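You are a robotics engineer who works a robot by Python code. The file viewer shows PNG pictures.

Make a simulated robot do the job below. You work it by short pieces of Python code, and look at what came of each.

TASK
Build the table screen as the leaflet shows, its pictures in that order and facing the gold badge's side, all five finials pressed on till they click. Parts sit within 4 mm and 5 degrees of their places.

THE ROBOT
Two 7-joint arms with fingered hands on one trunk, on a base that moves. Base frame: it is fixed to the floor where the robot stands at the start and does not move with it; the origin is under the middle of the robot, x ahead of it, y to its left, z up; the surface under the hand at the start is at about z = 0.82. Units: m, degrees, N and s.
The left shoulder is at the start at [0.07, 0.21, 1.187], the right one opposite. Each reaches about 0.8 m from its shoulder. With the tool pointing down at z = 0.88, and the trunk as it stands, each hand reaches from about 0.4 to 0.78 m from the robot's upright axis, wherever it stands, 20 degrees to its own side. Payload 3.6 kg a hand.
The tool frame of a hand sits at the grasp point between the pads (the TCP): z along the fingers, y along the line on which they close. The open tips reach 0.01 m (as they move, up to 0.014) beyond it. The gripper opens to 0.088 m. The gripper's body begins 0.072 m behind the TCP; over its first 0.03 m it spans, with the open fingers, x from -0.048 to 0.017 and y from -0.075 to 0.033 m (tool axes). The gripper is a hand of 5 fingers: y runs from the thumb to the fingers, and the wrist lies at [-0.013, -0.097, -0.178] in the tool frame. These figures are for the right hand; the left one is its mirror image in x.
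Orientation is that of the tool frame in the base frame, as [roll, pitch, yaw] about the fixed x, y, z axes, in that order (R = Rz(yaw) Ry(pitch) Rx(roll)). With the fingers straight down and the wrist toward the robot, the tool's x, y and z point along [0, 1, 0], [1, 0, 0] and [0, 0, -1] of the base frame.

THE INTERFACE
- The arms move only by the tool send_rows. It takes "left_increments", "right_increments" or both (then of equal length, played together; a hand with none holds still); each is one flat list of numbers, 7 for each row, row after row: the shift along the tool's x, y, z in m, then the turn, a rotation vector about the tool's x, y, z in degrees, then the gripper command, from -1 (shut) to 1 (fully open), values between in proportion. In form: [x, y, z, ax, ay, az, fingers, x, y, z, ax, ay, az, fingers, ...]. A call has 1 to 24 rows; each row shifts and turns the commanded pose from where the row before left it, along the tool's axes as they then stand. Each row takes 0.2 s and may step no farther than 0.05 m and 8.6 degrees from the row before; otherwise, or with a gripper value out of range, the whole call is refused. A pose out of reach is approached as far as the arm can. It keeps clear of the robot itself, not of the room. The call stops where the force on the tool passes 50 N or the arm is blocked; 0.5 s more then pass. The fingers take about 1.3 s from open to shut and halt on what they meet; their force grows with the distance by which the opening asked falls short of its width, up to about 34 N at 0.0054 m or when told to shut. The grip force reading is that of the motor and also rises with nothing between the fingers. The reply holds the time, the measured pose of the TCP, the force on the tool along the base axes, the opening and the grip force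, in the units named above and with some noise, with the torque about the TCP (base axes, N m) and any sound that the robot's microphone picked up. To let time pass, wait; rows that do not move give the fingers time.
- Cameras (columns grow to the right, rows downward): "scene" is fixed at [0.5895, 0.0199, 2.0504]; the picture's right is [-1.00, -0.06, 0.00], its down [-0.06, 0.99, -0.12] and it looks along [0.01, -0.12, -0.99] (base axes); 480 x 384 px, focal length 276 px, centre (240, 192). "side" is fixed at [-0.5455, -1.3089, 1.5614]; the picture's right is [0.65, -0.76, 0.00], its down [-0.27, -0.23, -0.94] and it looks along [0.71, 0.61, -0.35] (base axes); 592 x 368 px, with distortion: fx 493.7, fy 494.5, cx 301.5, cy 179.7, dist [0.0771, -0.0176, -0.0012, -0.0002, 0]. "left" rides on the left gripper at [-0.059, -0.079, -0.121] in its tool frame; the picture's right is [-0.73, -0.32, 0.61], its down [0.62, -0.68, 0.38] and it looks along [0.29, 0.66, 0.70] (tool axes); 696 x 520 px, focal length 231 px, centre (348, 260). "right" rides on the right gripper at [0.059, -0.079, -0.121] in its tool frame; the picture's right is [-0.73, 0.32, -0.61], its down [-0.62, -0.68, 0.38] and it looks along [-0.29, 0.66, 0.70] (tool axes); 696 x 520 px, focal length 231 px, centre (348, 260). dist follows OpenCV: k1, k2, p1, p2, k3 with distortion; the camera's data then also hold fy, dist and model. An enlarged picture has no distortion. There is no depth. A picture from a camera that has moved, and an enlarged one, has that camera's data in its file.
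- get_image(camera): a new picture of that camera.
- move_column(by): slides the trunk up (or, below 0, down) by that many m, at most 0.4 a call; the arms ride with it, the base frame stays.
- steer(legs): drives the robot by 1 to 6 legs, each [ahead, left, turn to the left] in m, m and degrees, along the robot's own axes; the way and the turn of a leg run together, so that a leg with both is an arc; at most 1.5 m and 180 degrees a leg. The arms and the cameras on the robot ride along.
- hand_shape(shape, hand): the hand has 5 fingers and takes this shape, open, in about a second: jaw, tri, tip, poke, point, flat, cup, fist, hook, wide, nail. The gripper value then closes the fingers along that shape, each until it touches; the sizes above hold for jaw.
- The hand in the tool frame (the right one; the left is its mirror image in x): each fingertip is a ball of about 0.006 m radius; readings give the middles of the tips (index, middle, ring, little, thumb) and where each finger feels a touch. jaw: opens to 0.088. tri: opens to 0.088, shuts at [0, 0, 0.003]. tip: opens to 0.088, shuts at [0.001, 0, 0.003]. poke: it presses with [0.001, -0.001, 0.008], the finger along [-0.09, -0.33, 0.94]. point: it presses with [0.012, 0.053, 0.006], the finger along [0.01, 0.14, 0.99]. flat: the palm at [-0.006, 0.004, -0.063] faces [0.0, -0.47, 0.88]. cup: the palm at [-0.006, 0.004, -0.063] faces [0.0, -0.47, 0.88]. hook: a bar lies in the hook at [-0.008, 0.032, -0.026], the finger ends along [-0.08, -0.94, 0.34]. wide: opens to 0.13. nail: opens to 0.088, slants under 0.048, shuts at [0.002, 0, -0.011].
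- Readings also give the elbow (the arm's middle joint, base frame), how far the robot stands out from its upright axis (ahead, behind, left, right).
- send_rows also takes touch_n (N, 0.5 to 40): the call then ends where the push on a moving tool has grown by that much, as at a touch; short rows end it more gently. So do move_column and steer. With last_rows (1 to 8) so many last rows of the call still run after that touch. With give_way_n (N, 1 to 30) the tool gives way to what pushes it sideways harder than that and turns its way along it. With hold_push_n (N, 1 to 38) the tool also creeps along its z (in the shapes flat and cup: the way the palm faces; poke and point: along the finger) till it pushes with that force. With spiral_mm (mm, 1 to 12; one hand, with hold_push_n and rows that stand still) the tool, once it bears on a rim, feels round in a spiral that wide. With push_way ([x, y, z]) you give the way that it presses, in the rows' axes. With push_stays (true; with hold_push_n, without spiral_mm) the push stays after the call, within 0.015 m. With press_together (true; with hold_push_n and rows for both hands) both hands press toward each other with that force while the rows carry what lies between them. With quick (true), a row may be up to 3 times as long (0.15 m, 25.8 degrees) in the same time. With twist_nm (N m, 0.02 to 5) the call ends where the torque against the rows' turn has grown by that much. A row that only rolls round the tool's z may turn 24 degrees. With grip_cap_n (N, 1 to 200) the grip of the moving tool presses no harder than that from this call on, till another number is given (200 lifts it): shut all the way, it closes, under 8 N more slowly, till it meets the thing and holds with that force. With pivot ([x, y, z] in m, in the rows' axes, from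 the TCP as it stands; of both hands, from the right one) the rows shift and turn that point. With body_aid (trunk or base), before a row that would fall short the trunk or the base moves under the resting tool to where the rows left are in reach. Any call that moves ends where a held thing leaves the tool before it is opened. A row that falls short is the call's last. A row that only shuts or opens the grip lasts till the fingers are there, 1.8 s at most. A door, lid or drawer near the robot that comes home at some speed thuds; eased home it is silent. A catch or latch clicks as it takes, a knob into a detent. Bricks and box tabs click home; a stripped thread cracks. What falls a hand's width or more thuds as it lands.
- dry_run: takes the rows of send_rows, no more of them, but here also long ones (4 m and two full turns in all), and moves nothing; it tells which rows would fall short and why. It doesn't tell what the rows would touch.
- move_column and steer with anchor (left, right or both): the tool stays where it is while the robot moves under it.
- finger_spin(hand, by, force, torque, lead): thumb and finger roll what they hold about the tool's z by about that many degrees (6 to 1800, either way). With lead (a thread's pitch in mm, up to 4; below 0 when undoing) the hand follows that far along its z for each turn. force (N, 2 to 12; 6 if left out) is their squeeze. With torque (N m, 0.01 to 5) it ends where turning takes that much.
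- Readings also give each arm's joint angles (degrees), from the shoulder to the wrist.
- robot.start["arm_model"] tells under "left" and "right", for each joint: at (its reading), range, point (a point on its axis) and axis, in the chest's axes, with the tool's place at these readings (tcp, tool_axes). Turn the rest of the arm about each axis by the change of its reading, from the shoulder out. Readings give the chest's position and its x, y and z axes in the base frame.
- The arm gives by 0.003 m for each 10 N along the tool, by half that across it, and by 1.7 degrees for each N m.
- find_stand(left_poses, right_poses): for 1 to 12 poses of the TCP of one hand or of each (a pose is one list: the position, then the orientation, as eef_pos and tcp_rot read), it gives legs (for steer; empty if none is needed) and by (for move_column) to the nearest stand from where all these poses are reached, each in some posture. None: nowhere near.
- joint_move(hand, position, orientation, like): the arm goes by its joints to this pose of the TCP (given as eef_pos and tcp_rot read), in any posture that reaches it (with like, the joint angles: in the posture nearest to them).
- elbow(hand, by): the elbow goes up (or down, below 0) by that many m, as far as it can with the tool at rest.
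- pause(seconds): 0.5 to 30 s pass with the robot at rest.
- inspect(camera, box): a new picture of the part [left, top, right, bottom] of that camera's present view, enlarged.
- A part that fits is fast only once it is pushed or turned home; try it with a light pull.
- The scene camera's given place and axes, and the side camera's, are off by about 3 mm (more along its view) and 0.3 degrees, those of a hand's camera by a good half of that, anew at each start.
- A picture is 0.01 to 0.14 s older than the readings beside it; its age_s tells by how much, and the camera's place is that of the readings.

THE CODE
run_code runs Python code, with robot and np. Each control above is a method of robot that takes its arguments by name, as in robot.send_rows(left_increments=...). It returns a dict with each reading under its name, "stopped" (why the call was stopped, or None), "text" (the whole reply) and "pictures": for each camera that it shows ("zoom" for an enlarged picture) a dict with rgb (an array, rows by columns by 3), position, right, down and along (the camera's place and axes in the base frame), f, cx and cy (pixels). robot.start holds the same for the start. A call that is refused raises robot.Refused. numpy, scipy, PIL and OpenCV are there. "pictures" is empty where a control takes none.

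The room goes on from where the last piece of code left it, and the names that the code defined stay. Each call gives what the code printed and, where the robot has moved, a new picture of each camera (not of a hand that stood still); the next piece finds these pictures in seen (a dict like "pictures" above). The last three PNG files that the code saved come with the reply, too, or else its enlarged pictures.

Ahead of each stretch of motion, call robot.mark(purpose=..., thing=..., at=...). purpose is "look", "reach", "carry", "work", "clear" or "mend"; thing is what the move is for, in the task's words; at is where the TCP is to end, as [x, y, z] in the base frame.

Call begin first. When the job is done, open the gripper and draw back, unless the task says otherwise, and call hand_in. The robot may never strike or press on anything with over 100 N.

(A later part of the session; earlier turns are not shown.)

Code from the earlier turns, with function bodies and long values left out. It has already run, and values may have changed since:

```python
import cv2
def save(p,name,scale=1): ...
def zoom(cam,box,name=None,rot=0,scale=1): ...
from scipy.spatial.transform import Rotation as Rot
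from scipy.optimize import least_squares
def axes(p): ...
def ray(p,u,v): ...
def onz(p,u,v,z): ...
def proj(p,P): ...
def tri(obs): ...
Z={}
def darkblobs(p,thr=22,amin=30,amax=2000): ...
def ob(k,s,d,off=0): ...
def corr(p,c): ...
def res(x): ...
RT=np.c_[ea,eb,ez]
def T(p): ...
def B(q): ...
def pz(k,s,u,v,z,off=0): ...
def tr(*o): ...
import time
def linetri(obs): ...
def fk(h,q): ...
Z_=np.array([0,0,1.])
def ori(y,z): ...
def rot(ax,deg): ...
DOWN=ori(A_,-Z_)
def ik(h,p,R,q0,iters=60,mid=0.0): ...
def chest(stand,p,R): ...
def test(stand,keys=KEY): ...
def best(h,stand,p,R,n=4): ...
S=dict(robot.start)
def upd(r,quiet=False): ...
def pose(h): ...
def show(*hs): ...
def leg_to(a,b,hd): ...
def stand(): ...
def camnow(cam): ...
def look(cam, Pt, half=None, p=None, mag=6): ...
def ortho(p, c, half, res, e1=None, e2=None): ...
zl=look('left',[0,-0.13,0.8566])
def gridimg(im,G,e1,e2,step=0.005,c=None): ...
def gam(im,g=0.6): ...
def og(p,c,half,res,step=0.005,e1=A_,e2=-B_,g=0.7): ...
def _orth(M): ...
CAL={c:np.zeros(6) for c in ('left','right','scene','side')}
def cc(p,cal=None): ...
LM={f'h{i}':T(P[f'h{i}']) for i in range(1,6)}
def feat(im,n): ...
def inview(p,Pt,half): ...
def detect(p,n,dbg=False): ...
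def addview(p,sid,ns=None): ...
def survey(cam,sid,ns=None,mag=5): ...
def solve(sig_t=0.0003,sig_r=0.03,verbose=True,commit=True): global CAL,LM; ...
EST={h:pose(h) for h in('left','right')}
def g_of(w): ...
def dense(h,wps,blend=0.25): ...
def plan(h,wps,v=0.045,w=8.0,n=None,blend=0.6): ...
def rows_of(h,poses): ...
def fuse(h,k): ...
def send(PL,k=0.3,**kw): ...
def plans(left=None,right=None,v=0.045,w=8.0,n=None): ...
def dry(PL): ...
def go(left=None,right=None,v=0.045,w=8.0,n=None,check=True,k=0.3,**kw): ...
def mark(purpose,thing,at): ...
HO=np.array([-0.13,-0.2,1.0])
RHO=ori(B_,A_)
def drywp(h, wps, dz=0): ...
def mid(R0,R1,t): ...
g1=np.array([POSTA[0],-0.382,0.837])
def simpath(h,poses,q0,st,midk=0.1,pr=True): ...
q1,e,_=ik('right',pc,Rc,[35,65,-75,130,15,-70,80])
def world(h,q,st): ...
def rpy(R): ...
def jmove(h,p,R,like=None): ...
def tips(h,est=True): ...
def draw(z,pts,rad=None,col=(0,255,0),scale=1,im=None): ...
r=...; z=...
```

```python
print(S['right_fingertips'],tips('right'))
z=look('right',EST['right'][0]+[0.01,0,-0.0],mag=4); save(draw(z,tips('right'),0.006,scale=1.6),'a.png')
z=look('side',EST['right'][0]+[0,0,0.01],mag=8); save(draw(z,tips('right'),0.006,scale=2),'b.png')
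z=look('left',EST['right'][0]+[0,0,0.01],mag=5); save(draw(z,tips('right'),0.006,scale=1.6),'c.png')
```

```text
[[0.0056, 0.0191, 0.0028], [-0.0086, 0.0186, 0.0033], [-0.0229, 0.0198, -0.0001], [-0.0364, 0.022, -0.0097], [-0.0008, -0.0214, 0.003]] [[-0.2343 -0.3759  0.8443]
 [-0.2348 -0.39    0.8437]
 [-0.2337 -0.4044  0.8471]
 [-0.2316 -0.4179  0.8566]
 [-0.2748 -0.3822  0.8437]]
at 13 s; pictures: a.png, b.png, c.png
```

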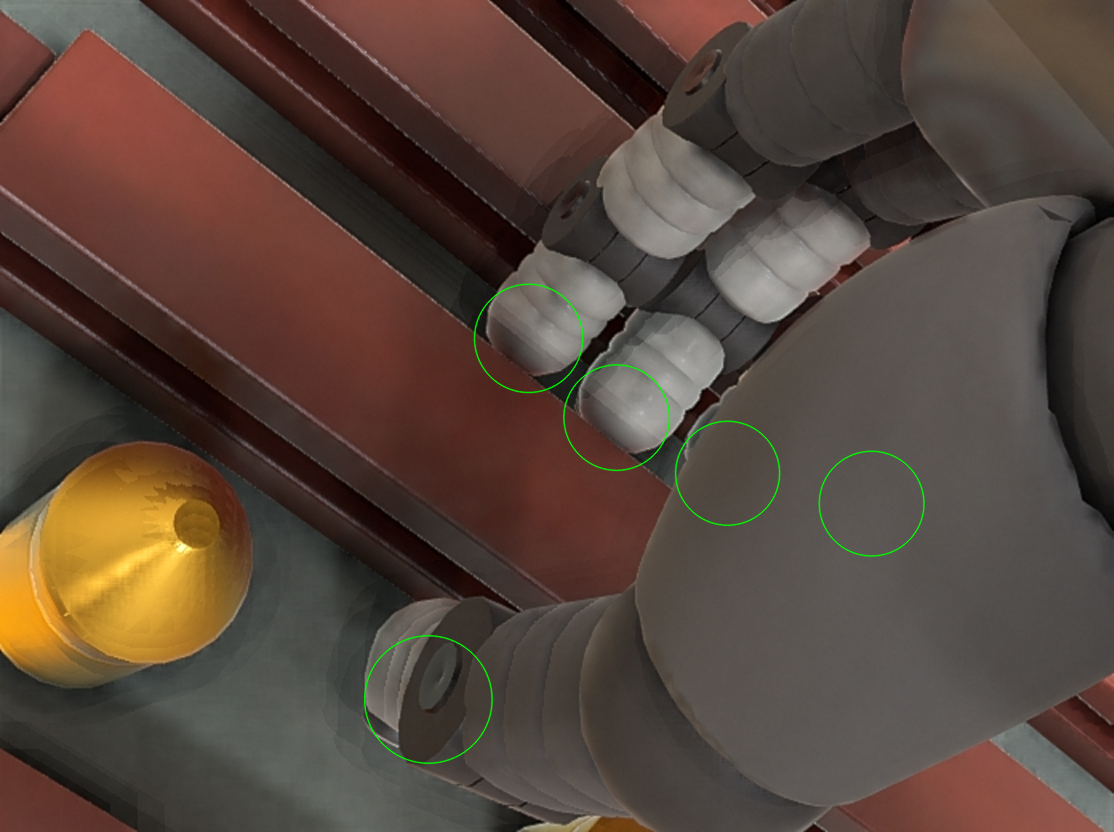

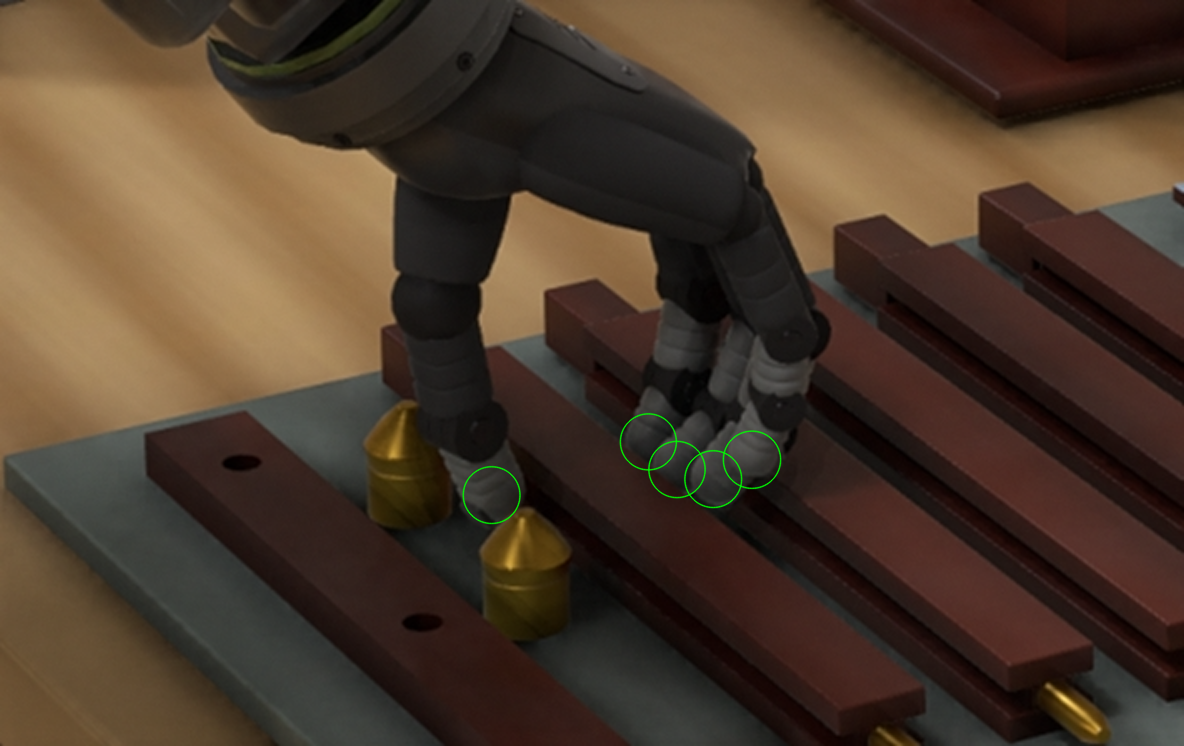

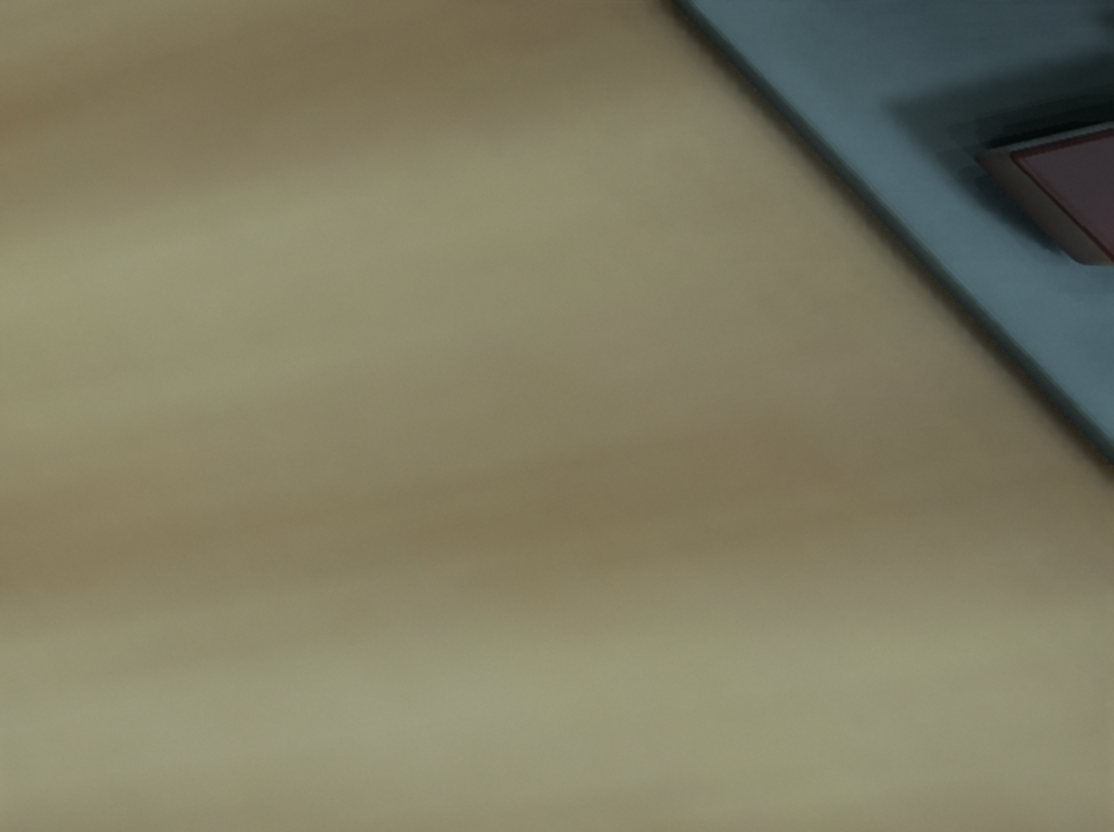

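```python
EST['right']=(EST['right'][0],DOWN.copy())
r=go(right=[([-0.2560,-0.382,0.8465],DOWN,0.028),([-0.2622,-0.382,0.8415],DOWN)],v=0.004,touch_n=6); show('right')
if not r['stopped']:
    r=send({'right':[(np.array([-0.2605,-0.382,0.8415]),DOWN,0.021),(np.array([-0.2597,-0.382,0.8415]),DOWN,0.0),(np.array([-0.2597,-0.382,0.8415]),DOWN,0.0)]}); show('right'); print(S['right_fingertips'])
z=look('right',EST['right'][0]+[0,0,-0.0],mag=3); save(draw(z,tips('right'),0.006,scale=1.6),'a.png')
z=look('side',EST['right'][0]+[0,0,0.01],mag=6); save(draw(z,tips('right'),0.006,scale=2),'b.png')
```

```text
>> right_touch [None, [-0.0092, 0.0341, -0.0006], None, None, None]
  >> right joints allow a turn about the tool's z of [20.0, -50.0]
right p [-0.2622 -0.3835  0.8443] y [1.    0.002 0.005] z [ 0.005  0.    -1.   ] w 0.0265 gf 0.1 F [-1.7  0.   3.7] q [ 24  66 -71 125   3 -63  88] el [-0.47 -0.64  1.14]
  >> right_touch [[0.0041, 0.0145, 0.0009], [-0.0093, 0.0115, 0.001], [-0.0219, 0.0087, -0.0016], None, [0.0034, -0.0058, -0.0011]]
  >> right joints allow a turn about the tool's z of [20.0, -50.0]
right p [-0.2595 -0.3822  0.8407] y [ 1.     0.    -0.002] z [-0.002  0.002 -1.   ] w 0.0178 gf 34.1 F [-0.3  0.3  0.3] q [ 24  66 -71 124   4 -63  87] el [-0.47 -0.64  1.14]
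[[0.0041, 0.0157, 0.0033], [-0.0103, 0.0157, 0.0011], [-0.0224, 0.013, -0.0003], [-0.0358, 0.015, -0.0104], [0.0038, -0.0074, -0.0003]]
at 16 s; pictures: scene, right, side, a.png, b.png
```

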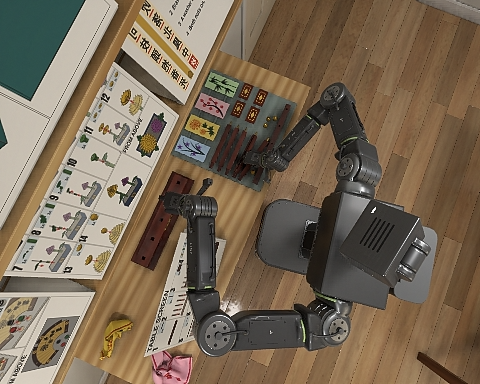

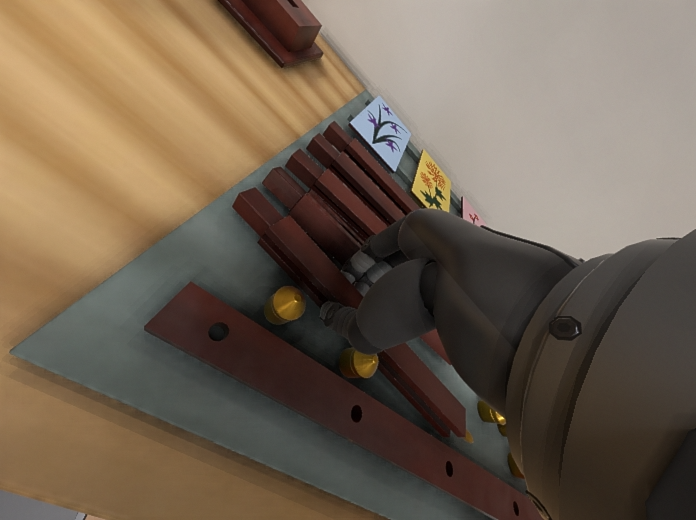

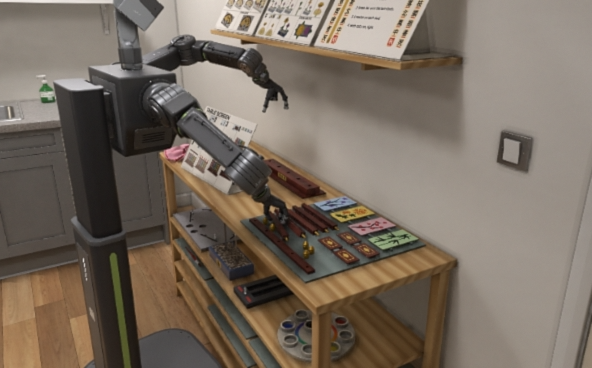

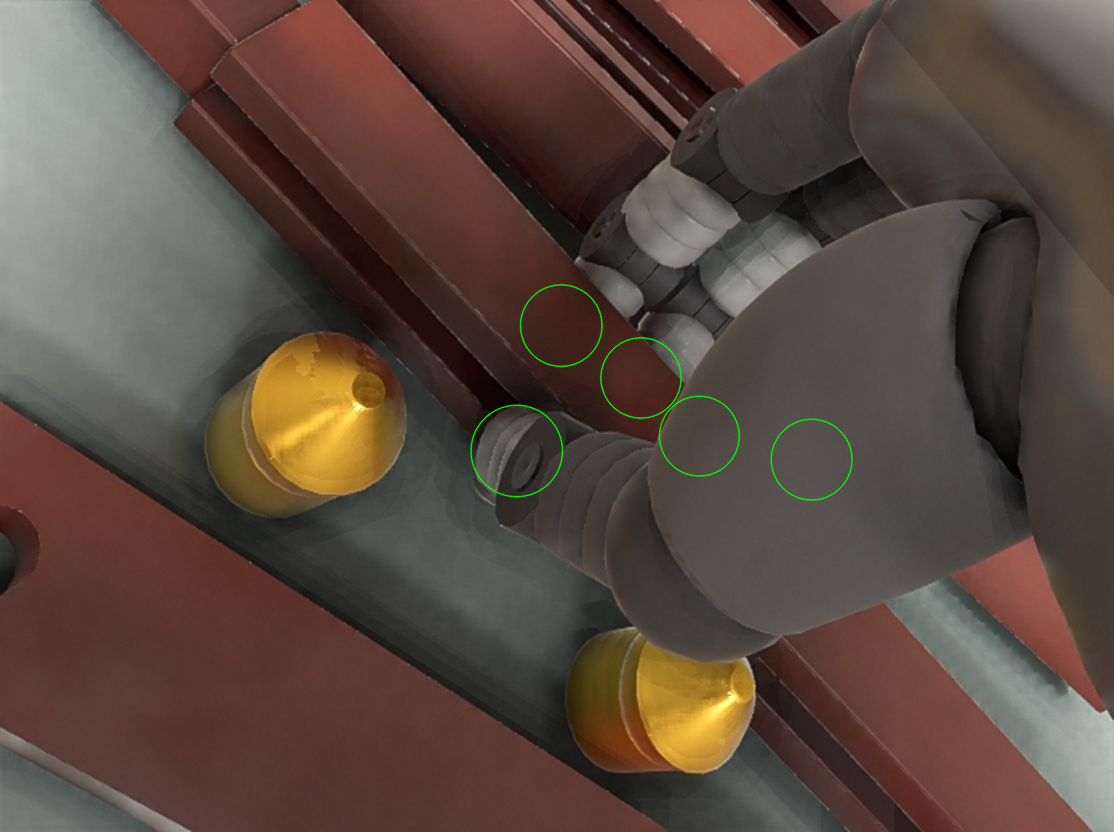

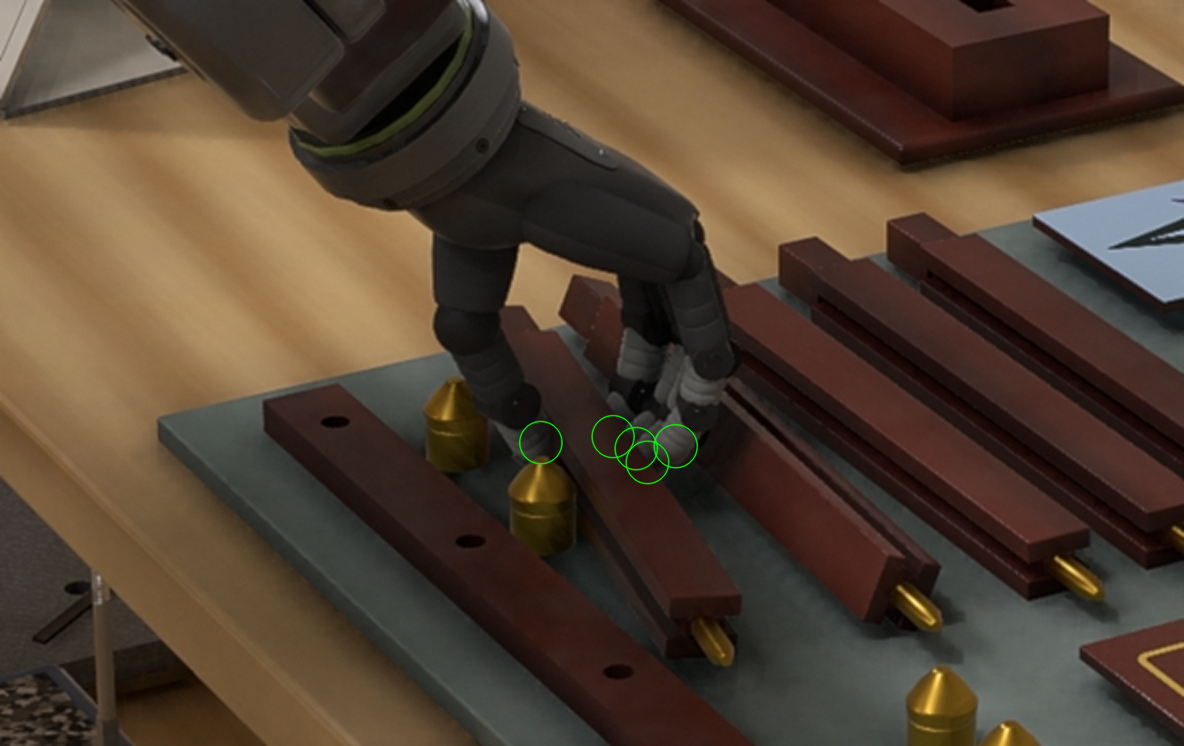

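```python
mark('mend','post',[-0.245,-0.382,0.885])
r=go(right=[([-0.2545,-0.382,0.8425],DOWN),([-0.246,-0.382,0.846],DOWN),([-0.243,-0.382,0.853],DOWN)],v=0.005); show('right')
z=look('side',EST['right'][0]+[0,-0.02,0.0],mag=6); save(z,'a.png',2)
```

```text
>> right_touch [[0.0051, 0.014, 0.0016], [-0.0088, 0.0133, 0.0014], [-0.0237, 0.0121, -0.0004], None, [0.0009, -0.0065, -0.0011]]
  >> right joints allow a turn about the tool's z of [20.0, -50.0]
right p [-0.2436 -0.3831  0.8515] y [ 1.     0.    -0.002] z [-0.002  0.002 -1.   ] w 0.0174 gf 34.5 F [-0.1 -0.5 -1.5] q [ 26  66 -70 124   8 -63  85] el [-0.46 -0.64  1.14]
at 18 s; pictures: scene, right, side, a.png
```

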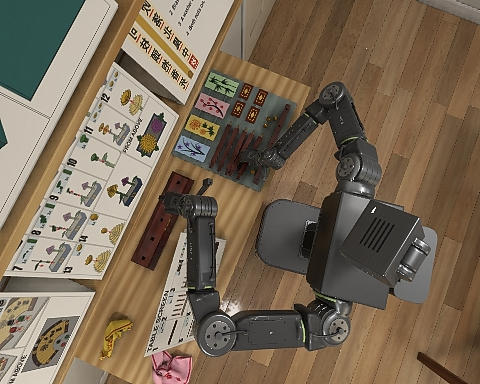

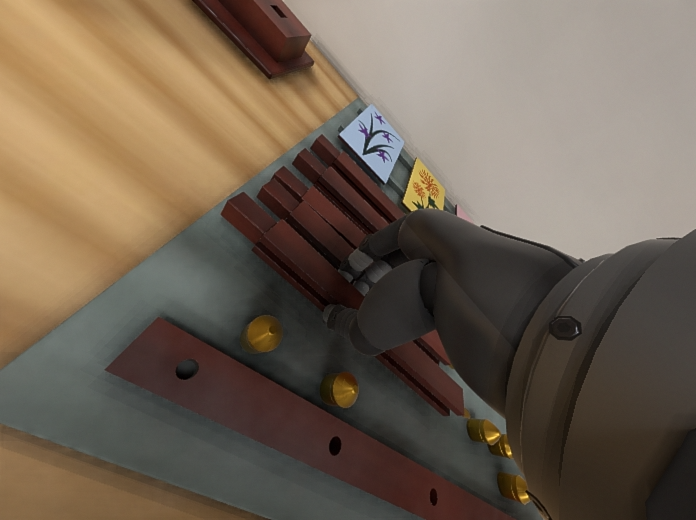

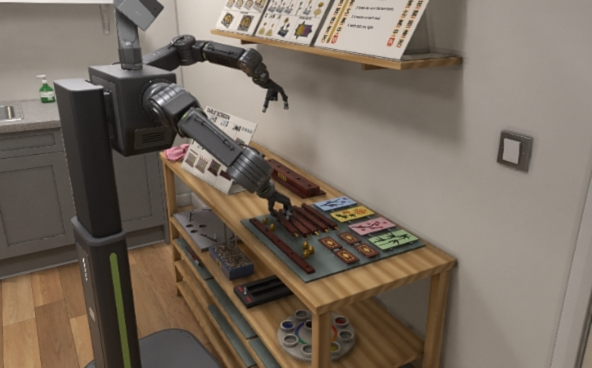

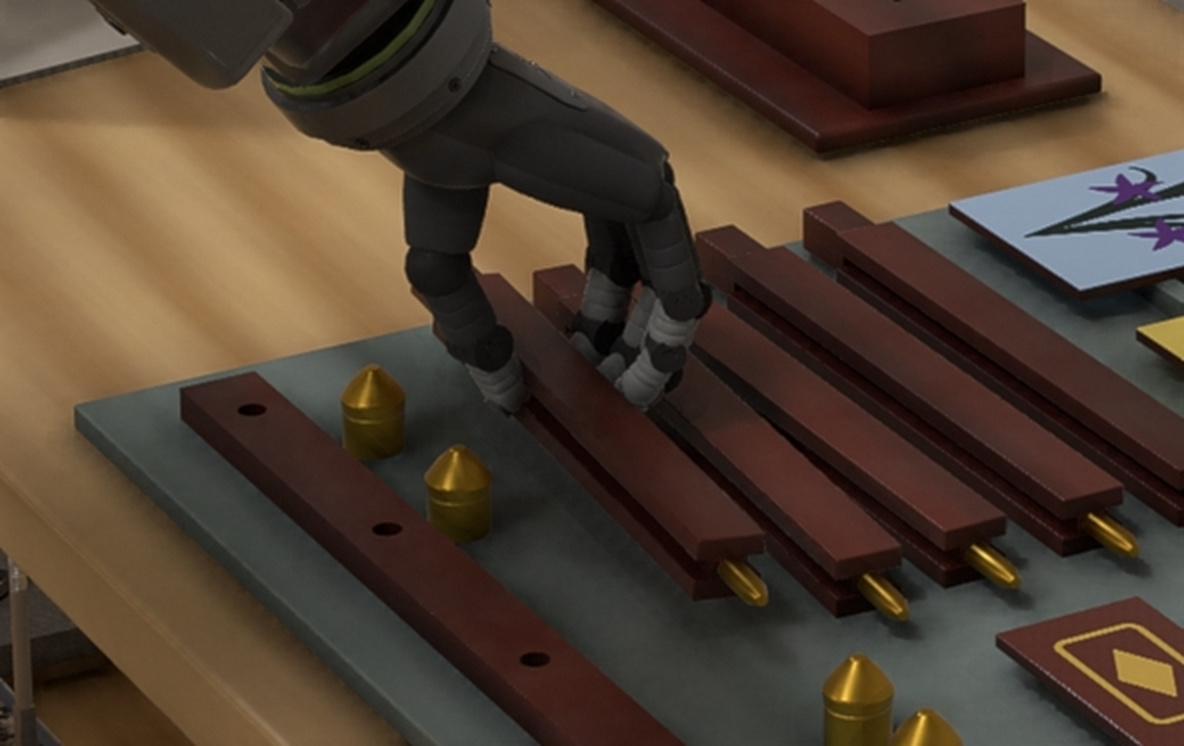

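```python
HO=np.array([-0.13,-0.21,0.985])
wp=[([-0.235,-0.378,0.895],DOWN),([-0.16,-0.32,0.95],mid(DOWN,RHO,0.3)),(HO,RHO)]
PL=plans(right=wp)
for p,R,w in PL['right'][::2]: print(p.round(3),'pin',(p+R@[-0.149,0,0]).round(3),'ten',(p+R@[0.088,0,0]).round(3),'cam',(p+R@[0.059,-0.079,-0.121]).round(3))
print(dry(PL))
mark('carry','post',HO)
r=go(right=wp); show(); print(S['right_fingertips'])
```

```text
[-0.239 -0.38   0.874] pin [-0.239 -0.529  0.874] ten [-0.239 -0.292  0.874] cam [-0.318 -0.321  0.995]
[-0.21  -0.358  0.914] pin [-0.192 -0.505  0.933] ten [-0.22  -0.272  0.902] cam [-0.31  -0.297  1.016]
[-0.176 -0.333  0.938] pin [-0.141 -0.47   0.985] ten [-0.197 -0.252  0.911] cam [-0.301 -0.275  1.013]
[-0.157 -0.309  0.953] pin [-0.111 -0.43   1.027] ten [-0.184 -0.238  0.91 ] cam [-0.299 -0.263  0.998]
[-0.151 -0.288  0.96 ] pin [-0.102 -0.388  1.06 ] ten [-0.181 -0.23   0.901] cam [-0.304 -0.262  0.975]
[-0.146 -0.267  0.967] pin [-0.1   -0.341  1.088] ten [-0.173 -0.224  0.895] cam [-0.301 -0.265  0.954]
[-0.14  -0.247  0.973] pin [-0.105 -0.293  1.111] ten [-0.16  -0.219  0.892] cam [-0.29  -0.273  0.938]
[-0.134 -0.226  0.98 ] pin [-0.118 -0.245  1.127] ten [-0.144 -0.215  0.893] cam [-0.27  -0.282  0.928]
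[-0.13  -0.21   0.985] pin [-0.13  -0.21   1.134] ten [-0.13  -0.21   0.897] cam [-0.251 -0.289  0.926]
every row is in reach
  >> right_touch [[0.0027, 0.0131, 0.002], [-0.0103, 0.0109, 0.0021], [-0.0231, 0.0104, -0.0004], [-0.0345, 0.0091, -0.0101], [-0.0023, -0.0081, -0.0004]]
  >> right joints allow a turn about the tool's z of [170.0, -110.0]
left p [-0.1134 -0.1097  1.1616] y [ 0.988  0.156 -0.003] z [-0.004  0.003 -1.   ] w 0.0864 gf 0.1 F [-0.8 -0.7  0. ] q [ 108   17 -100   93   70  -76   80] el [-0.36  0.14  1.36]
right p [-0.1305 -0.2099  0.9839] y [ 0.003  1.    -0.   ] z [ 1.    -0.003 -0.   ] w 0.0164 gf 34.1 F [ 0.3  0.5 -0.8] q [ 50  48 -97 110 -61 -49  30] el [-0.37 -0.56  1.12]
[[0.0028, 0.0147, 0.0019], [-0.0101, 0.0127, 0.0024], [-0.0231, 0.0128, -0.0006], [-0.0365, 0.013, -0.0095], [-0.0006, -0.0104, 0.0012]]
at 21 s; pictures: scene, right, side
```

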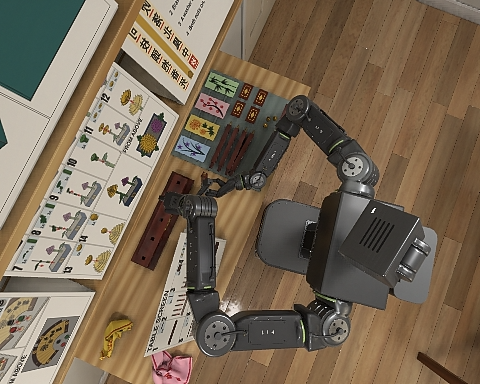

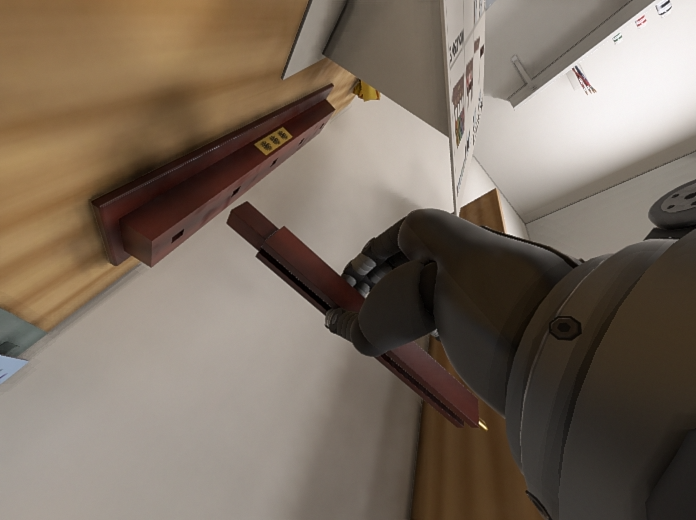

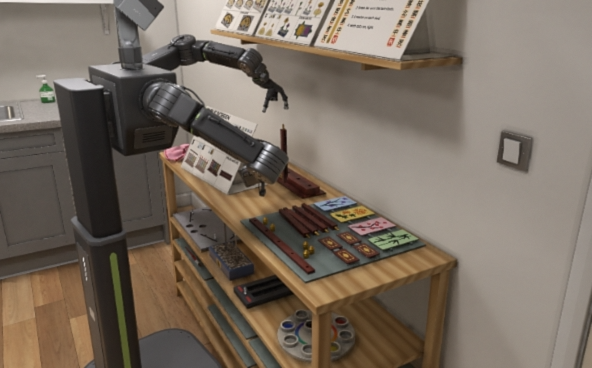

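```python
class Obj:
    def __init__(s,name,shape,p,R=None,par=None,st=None,sr=None,sp=None):
        s.name=name;s.shape=shape;s.p=np.array(p,float);s.R=np.eye(3) if R is None else np.array(R);s.par=np.array(par if par is not None else [],float)
        s.st=st;s.sr=sr;s.sp=sp   # prior sigmas (None = fixed)
    def w(s,x): return s.p+np.array(x)@s.R.T
def bx(x0,x1,y0,y1,z0,z1,kind='box'): return (kind,np.array([x0,y0,z0]),np.array([x1,y1,z1]))
PD=np.array([0.009,0.010,0.003,0.005,0.19,0.0069,0.026,0.0034])
def post_shape(q):
    hx,hy,g,wb,L,t,tl,r=q if len(q) else PD
    return [bx(-hx,-g,-hy,hy,0,L),bx(g,hx,-hy,hy,0,L),bx(-g,g,-wb,wb,0,L,'occ'),bx(-t,t,-t,t,-tl,0),bx(-r,r,-r,r,L,L+0.0155,'cyl')]
BD=np.array([0.030,0.206,0.027,0.055,0.216,0.006,0.00705,0.088])
def base_shape(q):
    ha,hb,hz,fa,fb,fz,h,pt=q if len(q) else BD
    return [bx(-ha,ha,-hb,hb,-hz,0),bx(-fa,fa,-fb,fb,-hz-fz,-hz,'foot')]+[bx(-h,h,i*pt-h,i*pt+h,0,0,'rim') for i in range(-2,3)]
def prep(z,sid):
    z=dict(z); z['sid']=sid; im=np.sqrt(z['rgb'].astype(np.float32)/255)*255; z['im']=cv2.GaussianBlur(im,(0,0),0.7); return z
CE={}   # per-stop camera corrections
def cam_of(z,e=None):
    e=CE.get(z['sid'],np.zeros(6)) if e is None else e
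    q=cc(z,{z['cam']:CAL[z['cam']]+e}); return T(q['position']),np.array([q['right'],q['down'],q['along']])@RT
def pj(z,cam,X):
    q=(X-cam[0])@cam[1].T; return np.c_[z['cx']+z['f']*q[:,0]/q[:,2],z['cy']+z['f']*q[:,1]/q[:,2]],q[:,2]
def hand_occ(h):
    p,R=EST[h]; m=np.array([-1 if h=='left' else 1,1,1]); ft=np.array(S[h+'_fingertips']); out=[]
    kn=[np.array(k)*m for k in([0.008,0.018,-0.066],[-0.008,0.022,-0.066],[-0.023,0.02,-0.066],[-0.037,0.016,-0.068])]
    for i in range(4):
        pip=np.array([(kn[i][0]+ft[i][0])/2,min(0.05,max(ft[i][1],0)*0.35+0.033),-0.032]); dip=(pip+ft[i])/2+[0,0.006,0.004]
        out+=[(ft[i],dip,0.008),(dip,pip,0.009),(pip,kn[i],0.010)]
    ip=ft[4]+[0,-0.008,-0.018]; mp=np.array([0,ft[4][1]*0.5-0.028,-0.045])
    out+=[(ft[4],ip,0.0095),(ip,mp,0.011),(mp,np.array([-0.003,-0.045,-0.08])*m,0.015),(np.array([0,0.012,-0.075])*m,np.array([-0.003,-0.045,-0.1])*m,0.02),(np.array([-0.03,0.012,-0.075])*m,np.array([-0.022,-0.045,-0.1])*m,0.02),(np.array([-0.013,-0.06,-0.128])*m,np.array([-0.013,-0.097,-0.178])*m,0.04)]
    return [(p+R@a,p+R@b,r) for a,b,r in out]
def occluded(X,o,objs,caps):
    D=o-X; occ=np.zeros(len(X),bool); Ln=np.linalg.norm(D,axis=1)
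    for ob_ in objs:
        x=(X-ob_.p)@ob_.R; d=D@ob_.R; d=np.where(abs(d)<1e-12,1e-12,d)
        for k,lo,hi in ob_.shape(ob_.par):
            if k=='rim': continue
            ins=0.0012 if k=='cyl' else 0.00005
            t1=(lo+ins-x)/d;t2=(hi-ins-x)/d; tn=np.minimum(t1,t2).max(1); tf=np.maximum(t1,t2).min(1)
            occ|=(tf>np.maximum(tn,0))&(tn<1)
    for a,b,r in caps:
        for t in np.linspace(0,1,max(2,int(np.linalg.norm(b-a)/r*2)+1)):
            c=a+(b-a)*t; s=np.clip(((c-X)*D).sum(1)/Ln**2,0,1); occ|=np.linalg.norm(X+s[:,None]*D-c,axis=1)<r
    return occ
def samples(z,cam,ob_,objs,caps,step=9):
    o=(cam[0]-ob_.p)@ob_.R; F=[];I=[];AXs=[];Wt=[]
    sh=ob_.shape(ob_.par)
    for bi,(k,lo,hi) in enumerate(sh):
        if k=='occ': continue
        E=[]
        if k=='cyl':
            c=(lo+hi)/2; d=(o-c)[:2]; d/=np.linalg.norm(d)
            for sg in(-1,1): E.append((2,np.array([.5-sg*.5*d[1],.5+sg*.5*d[0],0]),1))
        else:
            for ax in range(3):
                j,l=[(1,2),(0,2),(0,1)][ax]
                for sj in(0,1):
                    for sl in(0,1):
                        if k=='rim':
                            if ax==2 or sl==0: continue
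                            w=1.5
                        else:
                            vj=(o[j]>hi[j]) if sj else (o[j]<lo[j]); vl=(o[l]>hi[l]) if sl else (o[l]<lo[l])
                            if not(vj or vl): continue
                            w=0.35 if (vj and vl) else 1
                            if k=='foot': w*=0.4
                        f=np.zeros(3);f[j]=sj;f[l]=sl;E.append((ax,f,w))
        for ax,f,w in E:
            f0=f.copy();f1=f.copy();f0[ax]=0;f1[ax]=1; ln=hi[ax]-lo[ax]
            if ln<0.003: continue
            n=int(np.clip(ln/0.0015,4,130)); t=np.linspace(0.0012/ln,1-0.0012/ln,n); ff=f0+t[:,None]*(f1-f0)
            uv,dp=pj(z,cam,ob_.w(lo+ff*(hi-lo))); H,W=z['rgb'].shape[:2]
            ok=(dp>0.02)&(uv>6).all(1)&(uv[:,0]<W-6)&(uv[:,1]<H-6); last=None
            for i in np.nonzero(ok)[0]:
                if last is None or np.linalg.norm(uv[i]-last)>step*(0.5 if ln<0.03 else 1): F.append(ff[i]);I.append(bi);AXs.append(ax);Wt.append(w);last=uv[i]
    if not F: return None
    F=np.array(F);I=np.array(I);lo=np.array([b[1] for b in sh])[I];hi=np.array([b[2] for b in sh])[I]; X=ob_.w(lo+F*(hi-lo))
    ok=~occluded(X,cam[0],objs,caps)
    if not ok.any(): return None
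    uv,dp=pj(z,cam,X); t=pj(z,cam,X+0.001*ob_.R.T[AXs])[0]-uv; t/=np.linalg.norm(t,axis=1,keepdims=True)
    return dict(F=F[ok],I=I[ok],uv=uv[ok],t=t[ok],n=np.c_[-t[:,1],t[:,0]][ok],w=np.array(Wt)[ok],dp=dp[ok])
def profiles(z,s,rp):
    d=np.arange(-rp,rp+.01,0.5); acc=0
    for a in(-2,-1,0,1,2):
        g=(s['uv'][:,None]+d[None,:,None]*s['n'][:,None]+a*s['t'][:,None]-0.5).astype(np.float32)
        acc=acc+cv2.remap(z['im'],g[...,0],g[...,1],cv2.INTER_LINEAR,borderMode=cv2.BORDER_REPLICATE)/5
    return d,np.linalg.norm(np.gradient(acc,axis=1),axis=2)*2
def fit(pics,objs,hands=('left','right'),ranges=(3,2,1.2,0.7,0.5),camsig=(0.0007,0.06),verbose=True,extra_caps=()):
    caps=sum([hand_occ(h) for h in hands],[])+list(extra_caps)
    free=[o for o in objs if o.st is not None]; sids=sorted({z['sid'] for z in pics})
    sg=[];x=[]
    for o in free:
        o.p0,o.R0,o.par0=o.p.copy(),o.R.copy(),o.par.copy()
        sg+=list(np.ones(3)*o.st)+list(np.ones(3)*np.radians(o.sr))+(list(np.ones(len(o.par))*o.sp) if o.sp is not None else [])
    no=len(sg); x=np.zeros(no)
    for sd in sids:
        fx=[z['cam'] for z in pics if z['sid']==sd][0] in('scene','side'); sg+=[camsig[0]]*3+[np.radians(0.02 if fx else camsig[1])]*3; x=np.r_[x,CE.get(sd,np.zeros(6))]
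    sg=np.array(sg)
    def apply(x):
        i=0
        for o in free:
            o.p=o.p0+x[i:i+3]; o.R=Rot.from_rotvec(x[i+3:i+6]).as_matrix()@o.R0; i+=6
            if o.sp is not None: o.par=o.par0+x[i:i+len(o.par)]; i+=len(o.par)
        for sd in sids: CE[sd]=x[i:i+6].copy(); i+=6
    for rg in ranges:
        apply(x); M=[]
        for z in pics:
            cam=cam_of(z)
            for o in objs:
                if getattr(o,'hide',False): continue
                s=samples(z,cam,o,objs,caps)
                if s is None: continue
                rr=np.maximum(rg*1e-3*z['f']/s['dp'],1.6); d,g=profiles(z,s,min(60,np.ceil(rr.max())+2))
                pk=np.zeros_like(g,bool); pk[:,1:-1]=(g[:,1:-1]>=g[:,:-2])&(g[:,1:-1]>=g[:,2:])
                sc=np.sqrt(g)*pk*np.exp(-0.5*(d[None]/rr[:,None])**2)*(abs(d[None])<=rr[:,None]); j=np.clip(sc.argmax(1),1,len(d)-2); k=np.arange(len(j))
                ok=(sc.max(1)>0)&(g[k,j]>2.0); den=g[k,j-1]-2*g[k,j]+g[k,j+1]; off=d[j]+0.25*(g[k,j-1]-g[k,j+1])/np.minimum(den,-1e-6)
                if not ok.any(): continue
                sig=np.hypot(0.3,0.00015*z['f']/s['dp'])/(s['w']*np.minimum(1,g[k,j]/8)**0.5)*max(1,rg/0.8)
                M.append((z,o,s['F'][ok],s['I'][ok],s['n'][ok],(s['uv']+off[:,None]*s['n'])[ok],sig[ok]))
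        def rs(x):
            apply(x); r=[x/sg]; cams={}; shp={}
            for z,o,F,I,n,tg,sig in M:
                if id(z) not in cams: cams[id(z)]=cam_of(z)
                if id(o) not in shp: sh=o.shape(o.par); shp[id(o)]=(np.array([b[1] for b in sh]),np.array([b[2] for b in sh]))
                lo,hi=shp[id(o)]; e=((pj(z,cams[id(z)],o.w(lo[I]+F*(hi[I]-lo[I])))[0]-tg)*n).sum(1)/sig
                r.append(0.5*np.sign(e)*np.sqrt(np.log1p(e*e)))
            return np.concatenate(r)
        s=least_squares(rs,x,x_scale=np.minimum(sg,0.003),max_nfev=8); x=s.x
    apply(x); cov=np.linalg.inv(s.jac.T@s.jac)
    if verbose:
        i=0
        for o in free:
            print(o.name,'p',(o.p*1000).round(2),'rot',np.degrees(Rot.from_matrix(o.R).as_rotvec()).round(2),'sd',(np.sqrt(np.diag(cov))[i:i+3]*1000).round(2),np.degrees(np.sqrt(np.diag(cov))[i+3:i+6]).round(2),(o.par*1000).round(2) if o.sp is not None else ''); i+=6+(len(o.par) if o.sp is not None else 0)
        print('  n',sum(len(m[2]) for m in M),'rms',np.sqrt((s.fun[len(x):]**2).mean()).round(3),{sd:((CE[sd][:3]*1000).round(1).tolist()) for sd in sids})
    return M
def overlay(z,objs,scale=1.5,hands=('left','right'),g=0.7):
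    im=cv2.resize(gam(z['rgb'],g),None,fx=scale,fy=scale,interpolation=cv2.INTER_CUBIC); cam=cam_of(z); caps=sum([hand_occ(h) for h in hands],[])
    for o in objs:
        if getattr(o,'hide',False): continue
        s=samples(z,cam,o,objs,caps)
        if s is None: continue
        for uv in s['uv']: cv2.circle(im,tuple(int(round(t*8)) for t in uv*scale-0.5),8,(0,255,0) if o.st is not None else (0,200,255),-1,cv2.LINE_AA,3)
    return im
def tile(ims,cols=2):
    h=max(i.shape[0] for i in ims);w=max(i.shape[1] for i in ims); ims=[np.pad(i,((0,h-i.shape[0]),(0,w-i.shape[1]),(0,0))) for i in ims]
    while len(ims)%cols: ims.append(np.zeros_like(ims[0]))
    return np.vstack([np.hstack(ims[i:i+cols]) for i in range(0,len(ims),cols)])
NS=[0]
def shots(spec):
    NS[0]+=1; out=[]; ps={}
    for cam,Pt,mag in spec:
        if cam not in ps: ps[cam]=camnow(cam)
        out.append(prep(look(cam,Pt,p=ps[cam],mag=mag),cam+'_%d'%NS[0] if cam in('left','right') else cam))
    return out
BASE=Obj('base',base_shape,LM['h3'],rot(Z_,np.degrees(np.arctan2(-(LM['h5']-LM['h1'])[0],(LM['h5']-LM['h1'])[1]))),BD,0.0001,0.03,0.002)
old=[prep(Z[k],Z[k]['cam']+('_0' if k[0] in 'lr' else '')) for k in('sc_base','sc_base2','l_base','r_base','s_base')]+[prep(zl,'left_00')]
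t0=time.time(); M=fit(old,[BASE],hands=()); print(time.time()-t0)
save(tile([overlay(z,[BASE],1.2,()) for z in old[1:5]]),'a.png')
pics=shots([('right',HO+[0,0,0.02],1.8),('left',HO+[0,0,0.03],2),('side',HO+[0,0,0.03],5),('scene',HO+[0,0,0.1],6)])
POST=Obj('post',post_shape,HO+[0.001,0.001,-0.062],None,PD,0.005,5)
save(tile([overlay(z,[BASE,POST],1.2) for z in pics]),'b.png')
```

```text
base p [ -1.58  -0.26 856.79] rot [-0.    0.03  0.07] sd [0.1 0.1 0.1] [0.02 0.03 0.02] [ 30.   205.14  26.4   54.33 214.62   6.81   7.01  88.05]
  n 1997 rms 0.226 {'left_0': [-0.1, 0.3, -0.6], 'left_00': [0.4, -0.1, 0.7], 'right_0': [0.1, -0.0, -0.2], 'scene': [0.0, -0.0, -0.2], 'side': [0.0, -0.1, 0.0]}
3.054441213607788
at 21 s; pictures: a.png, b.png
```

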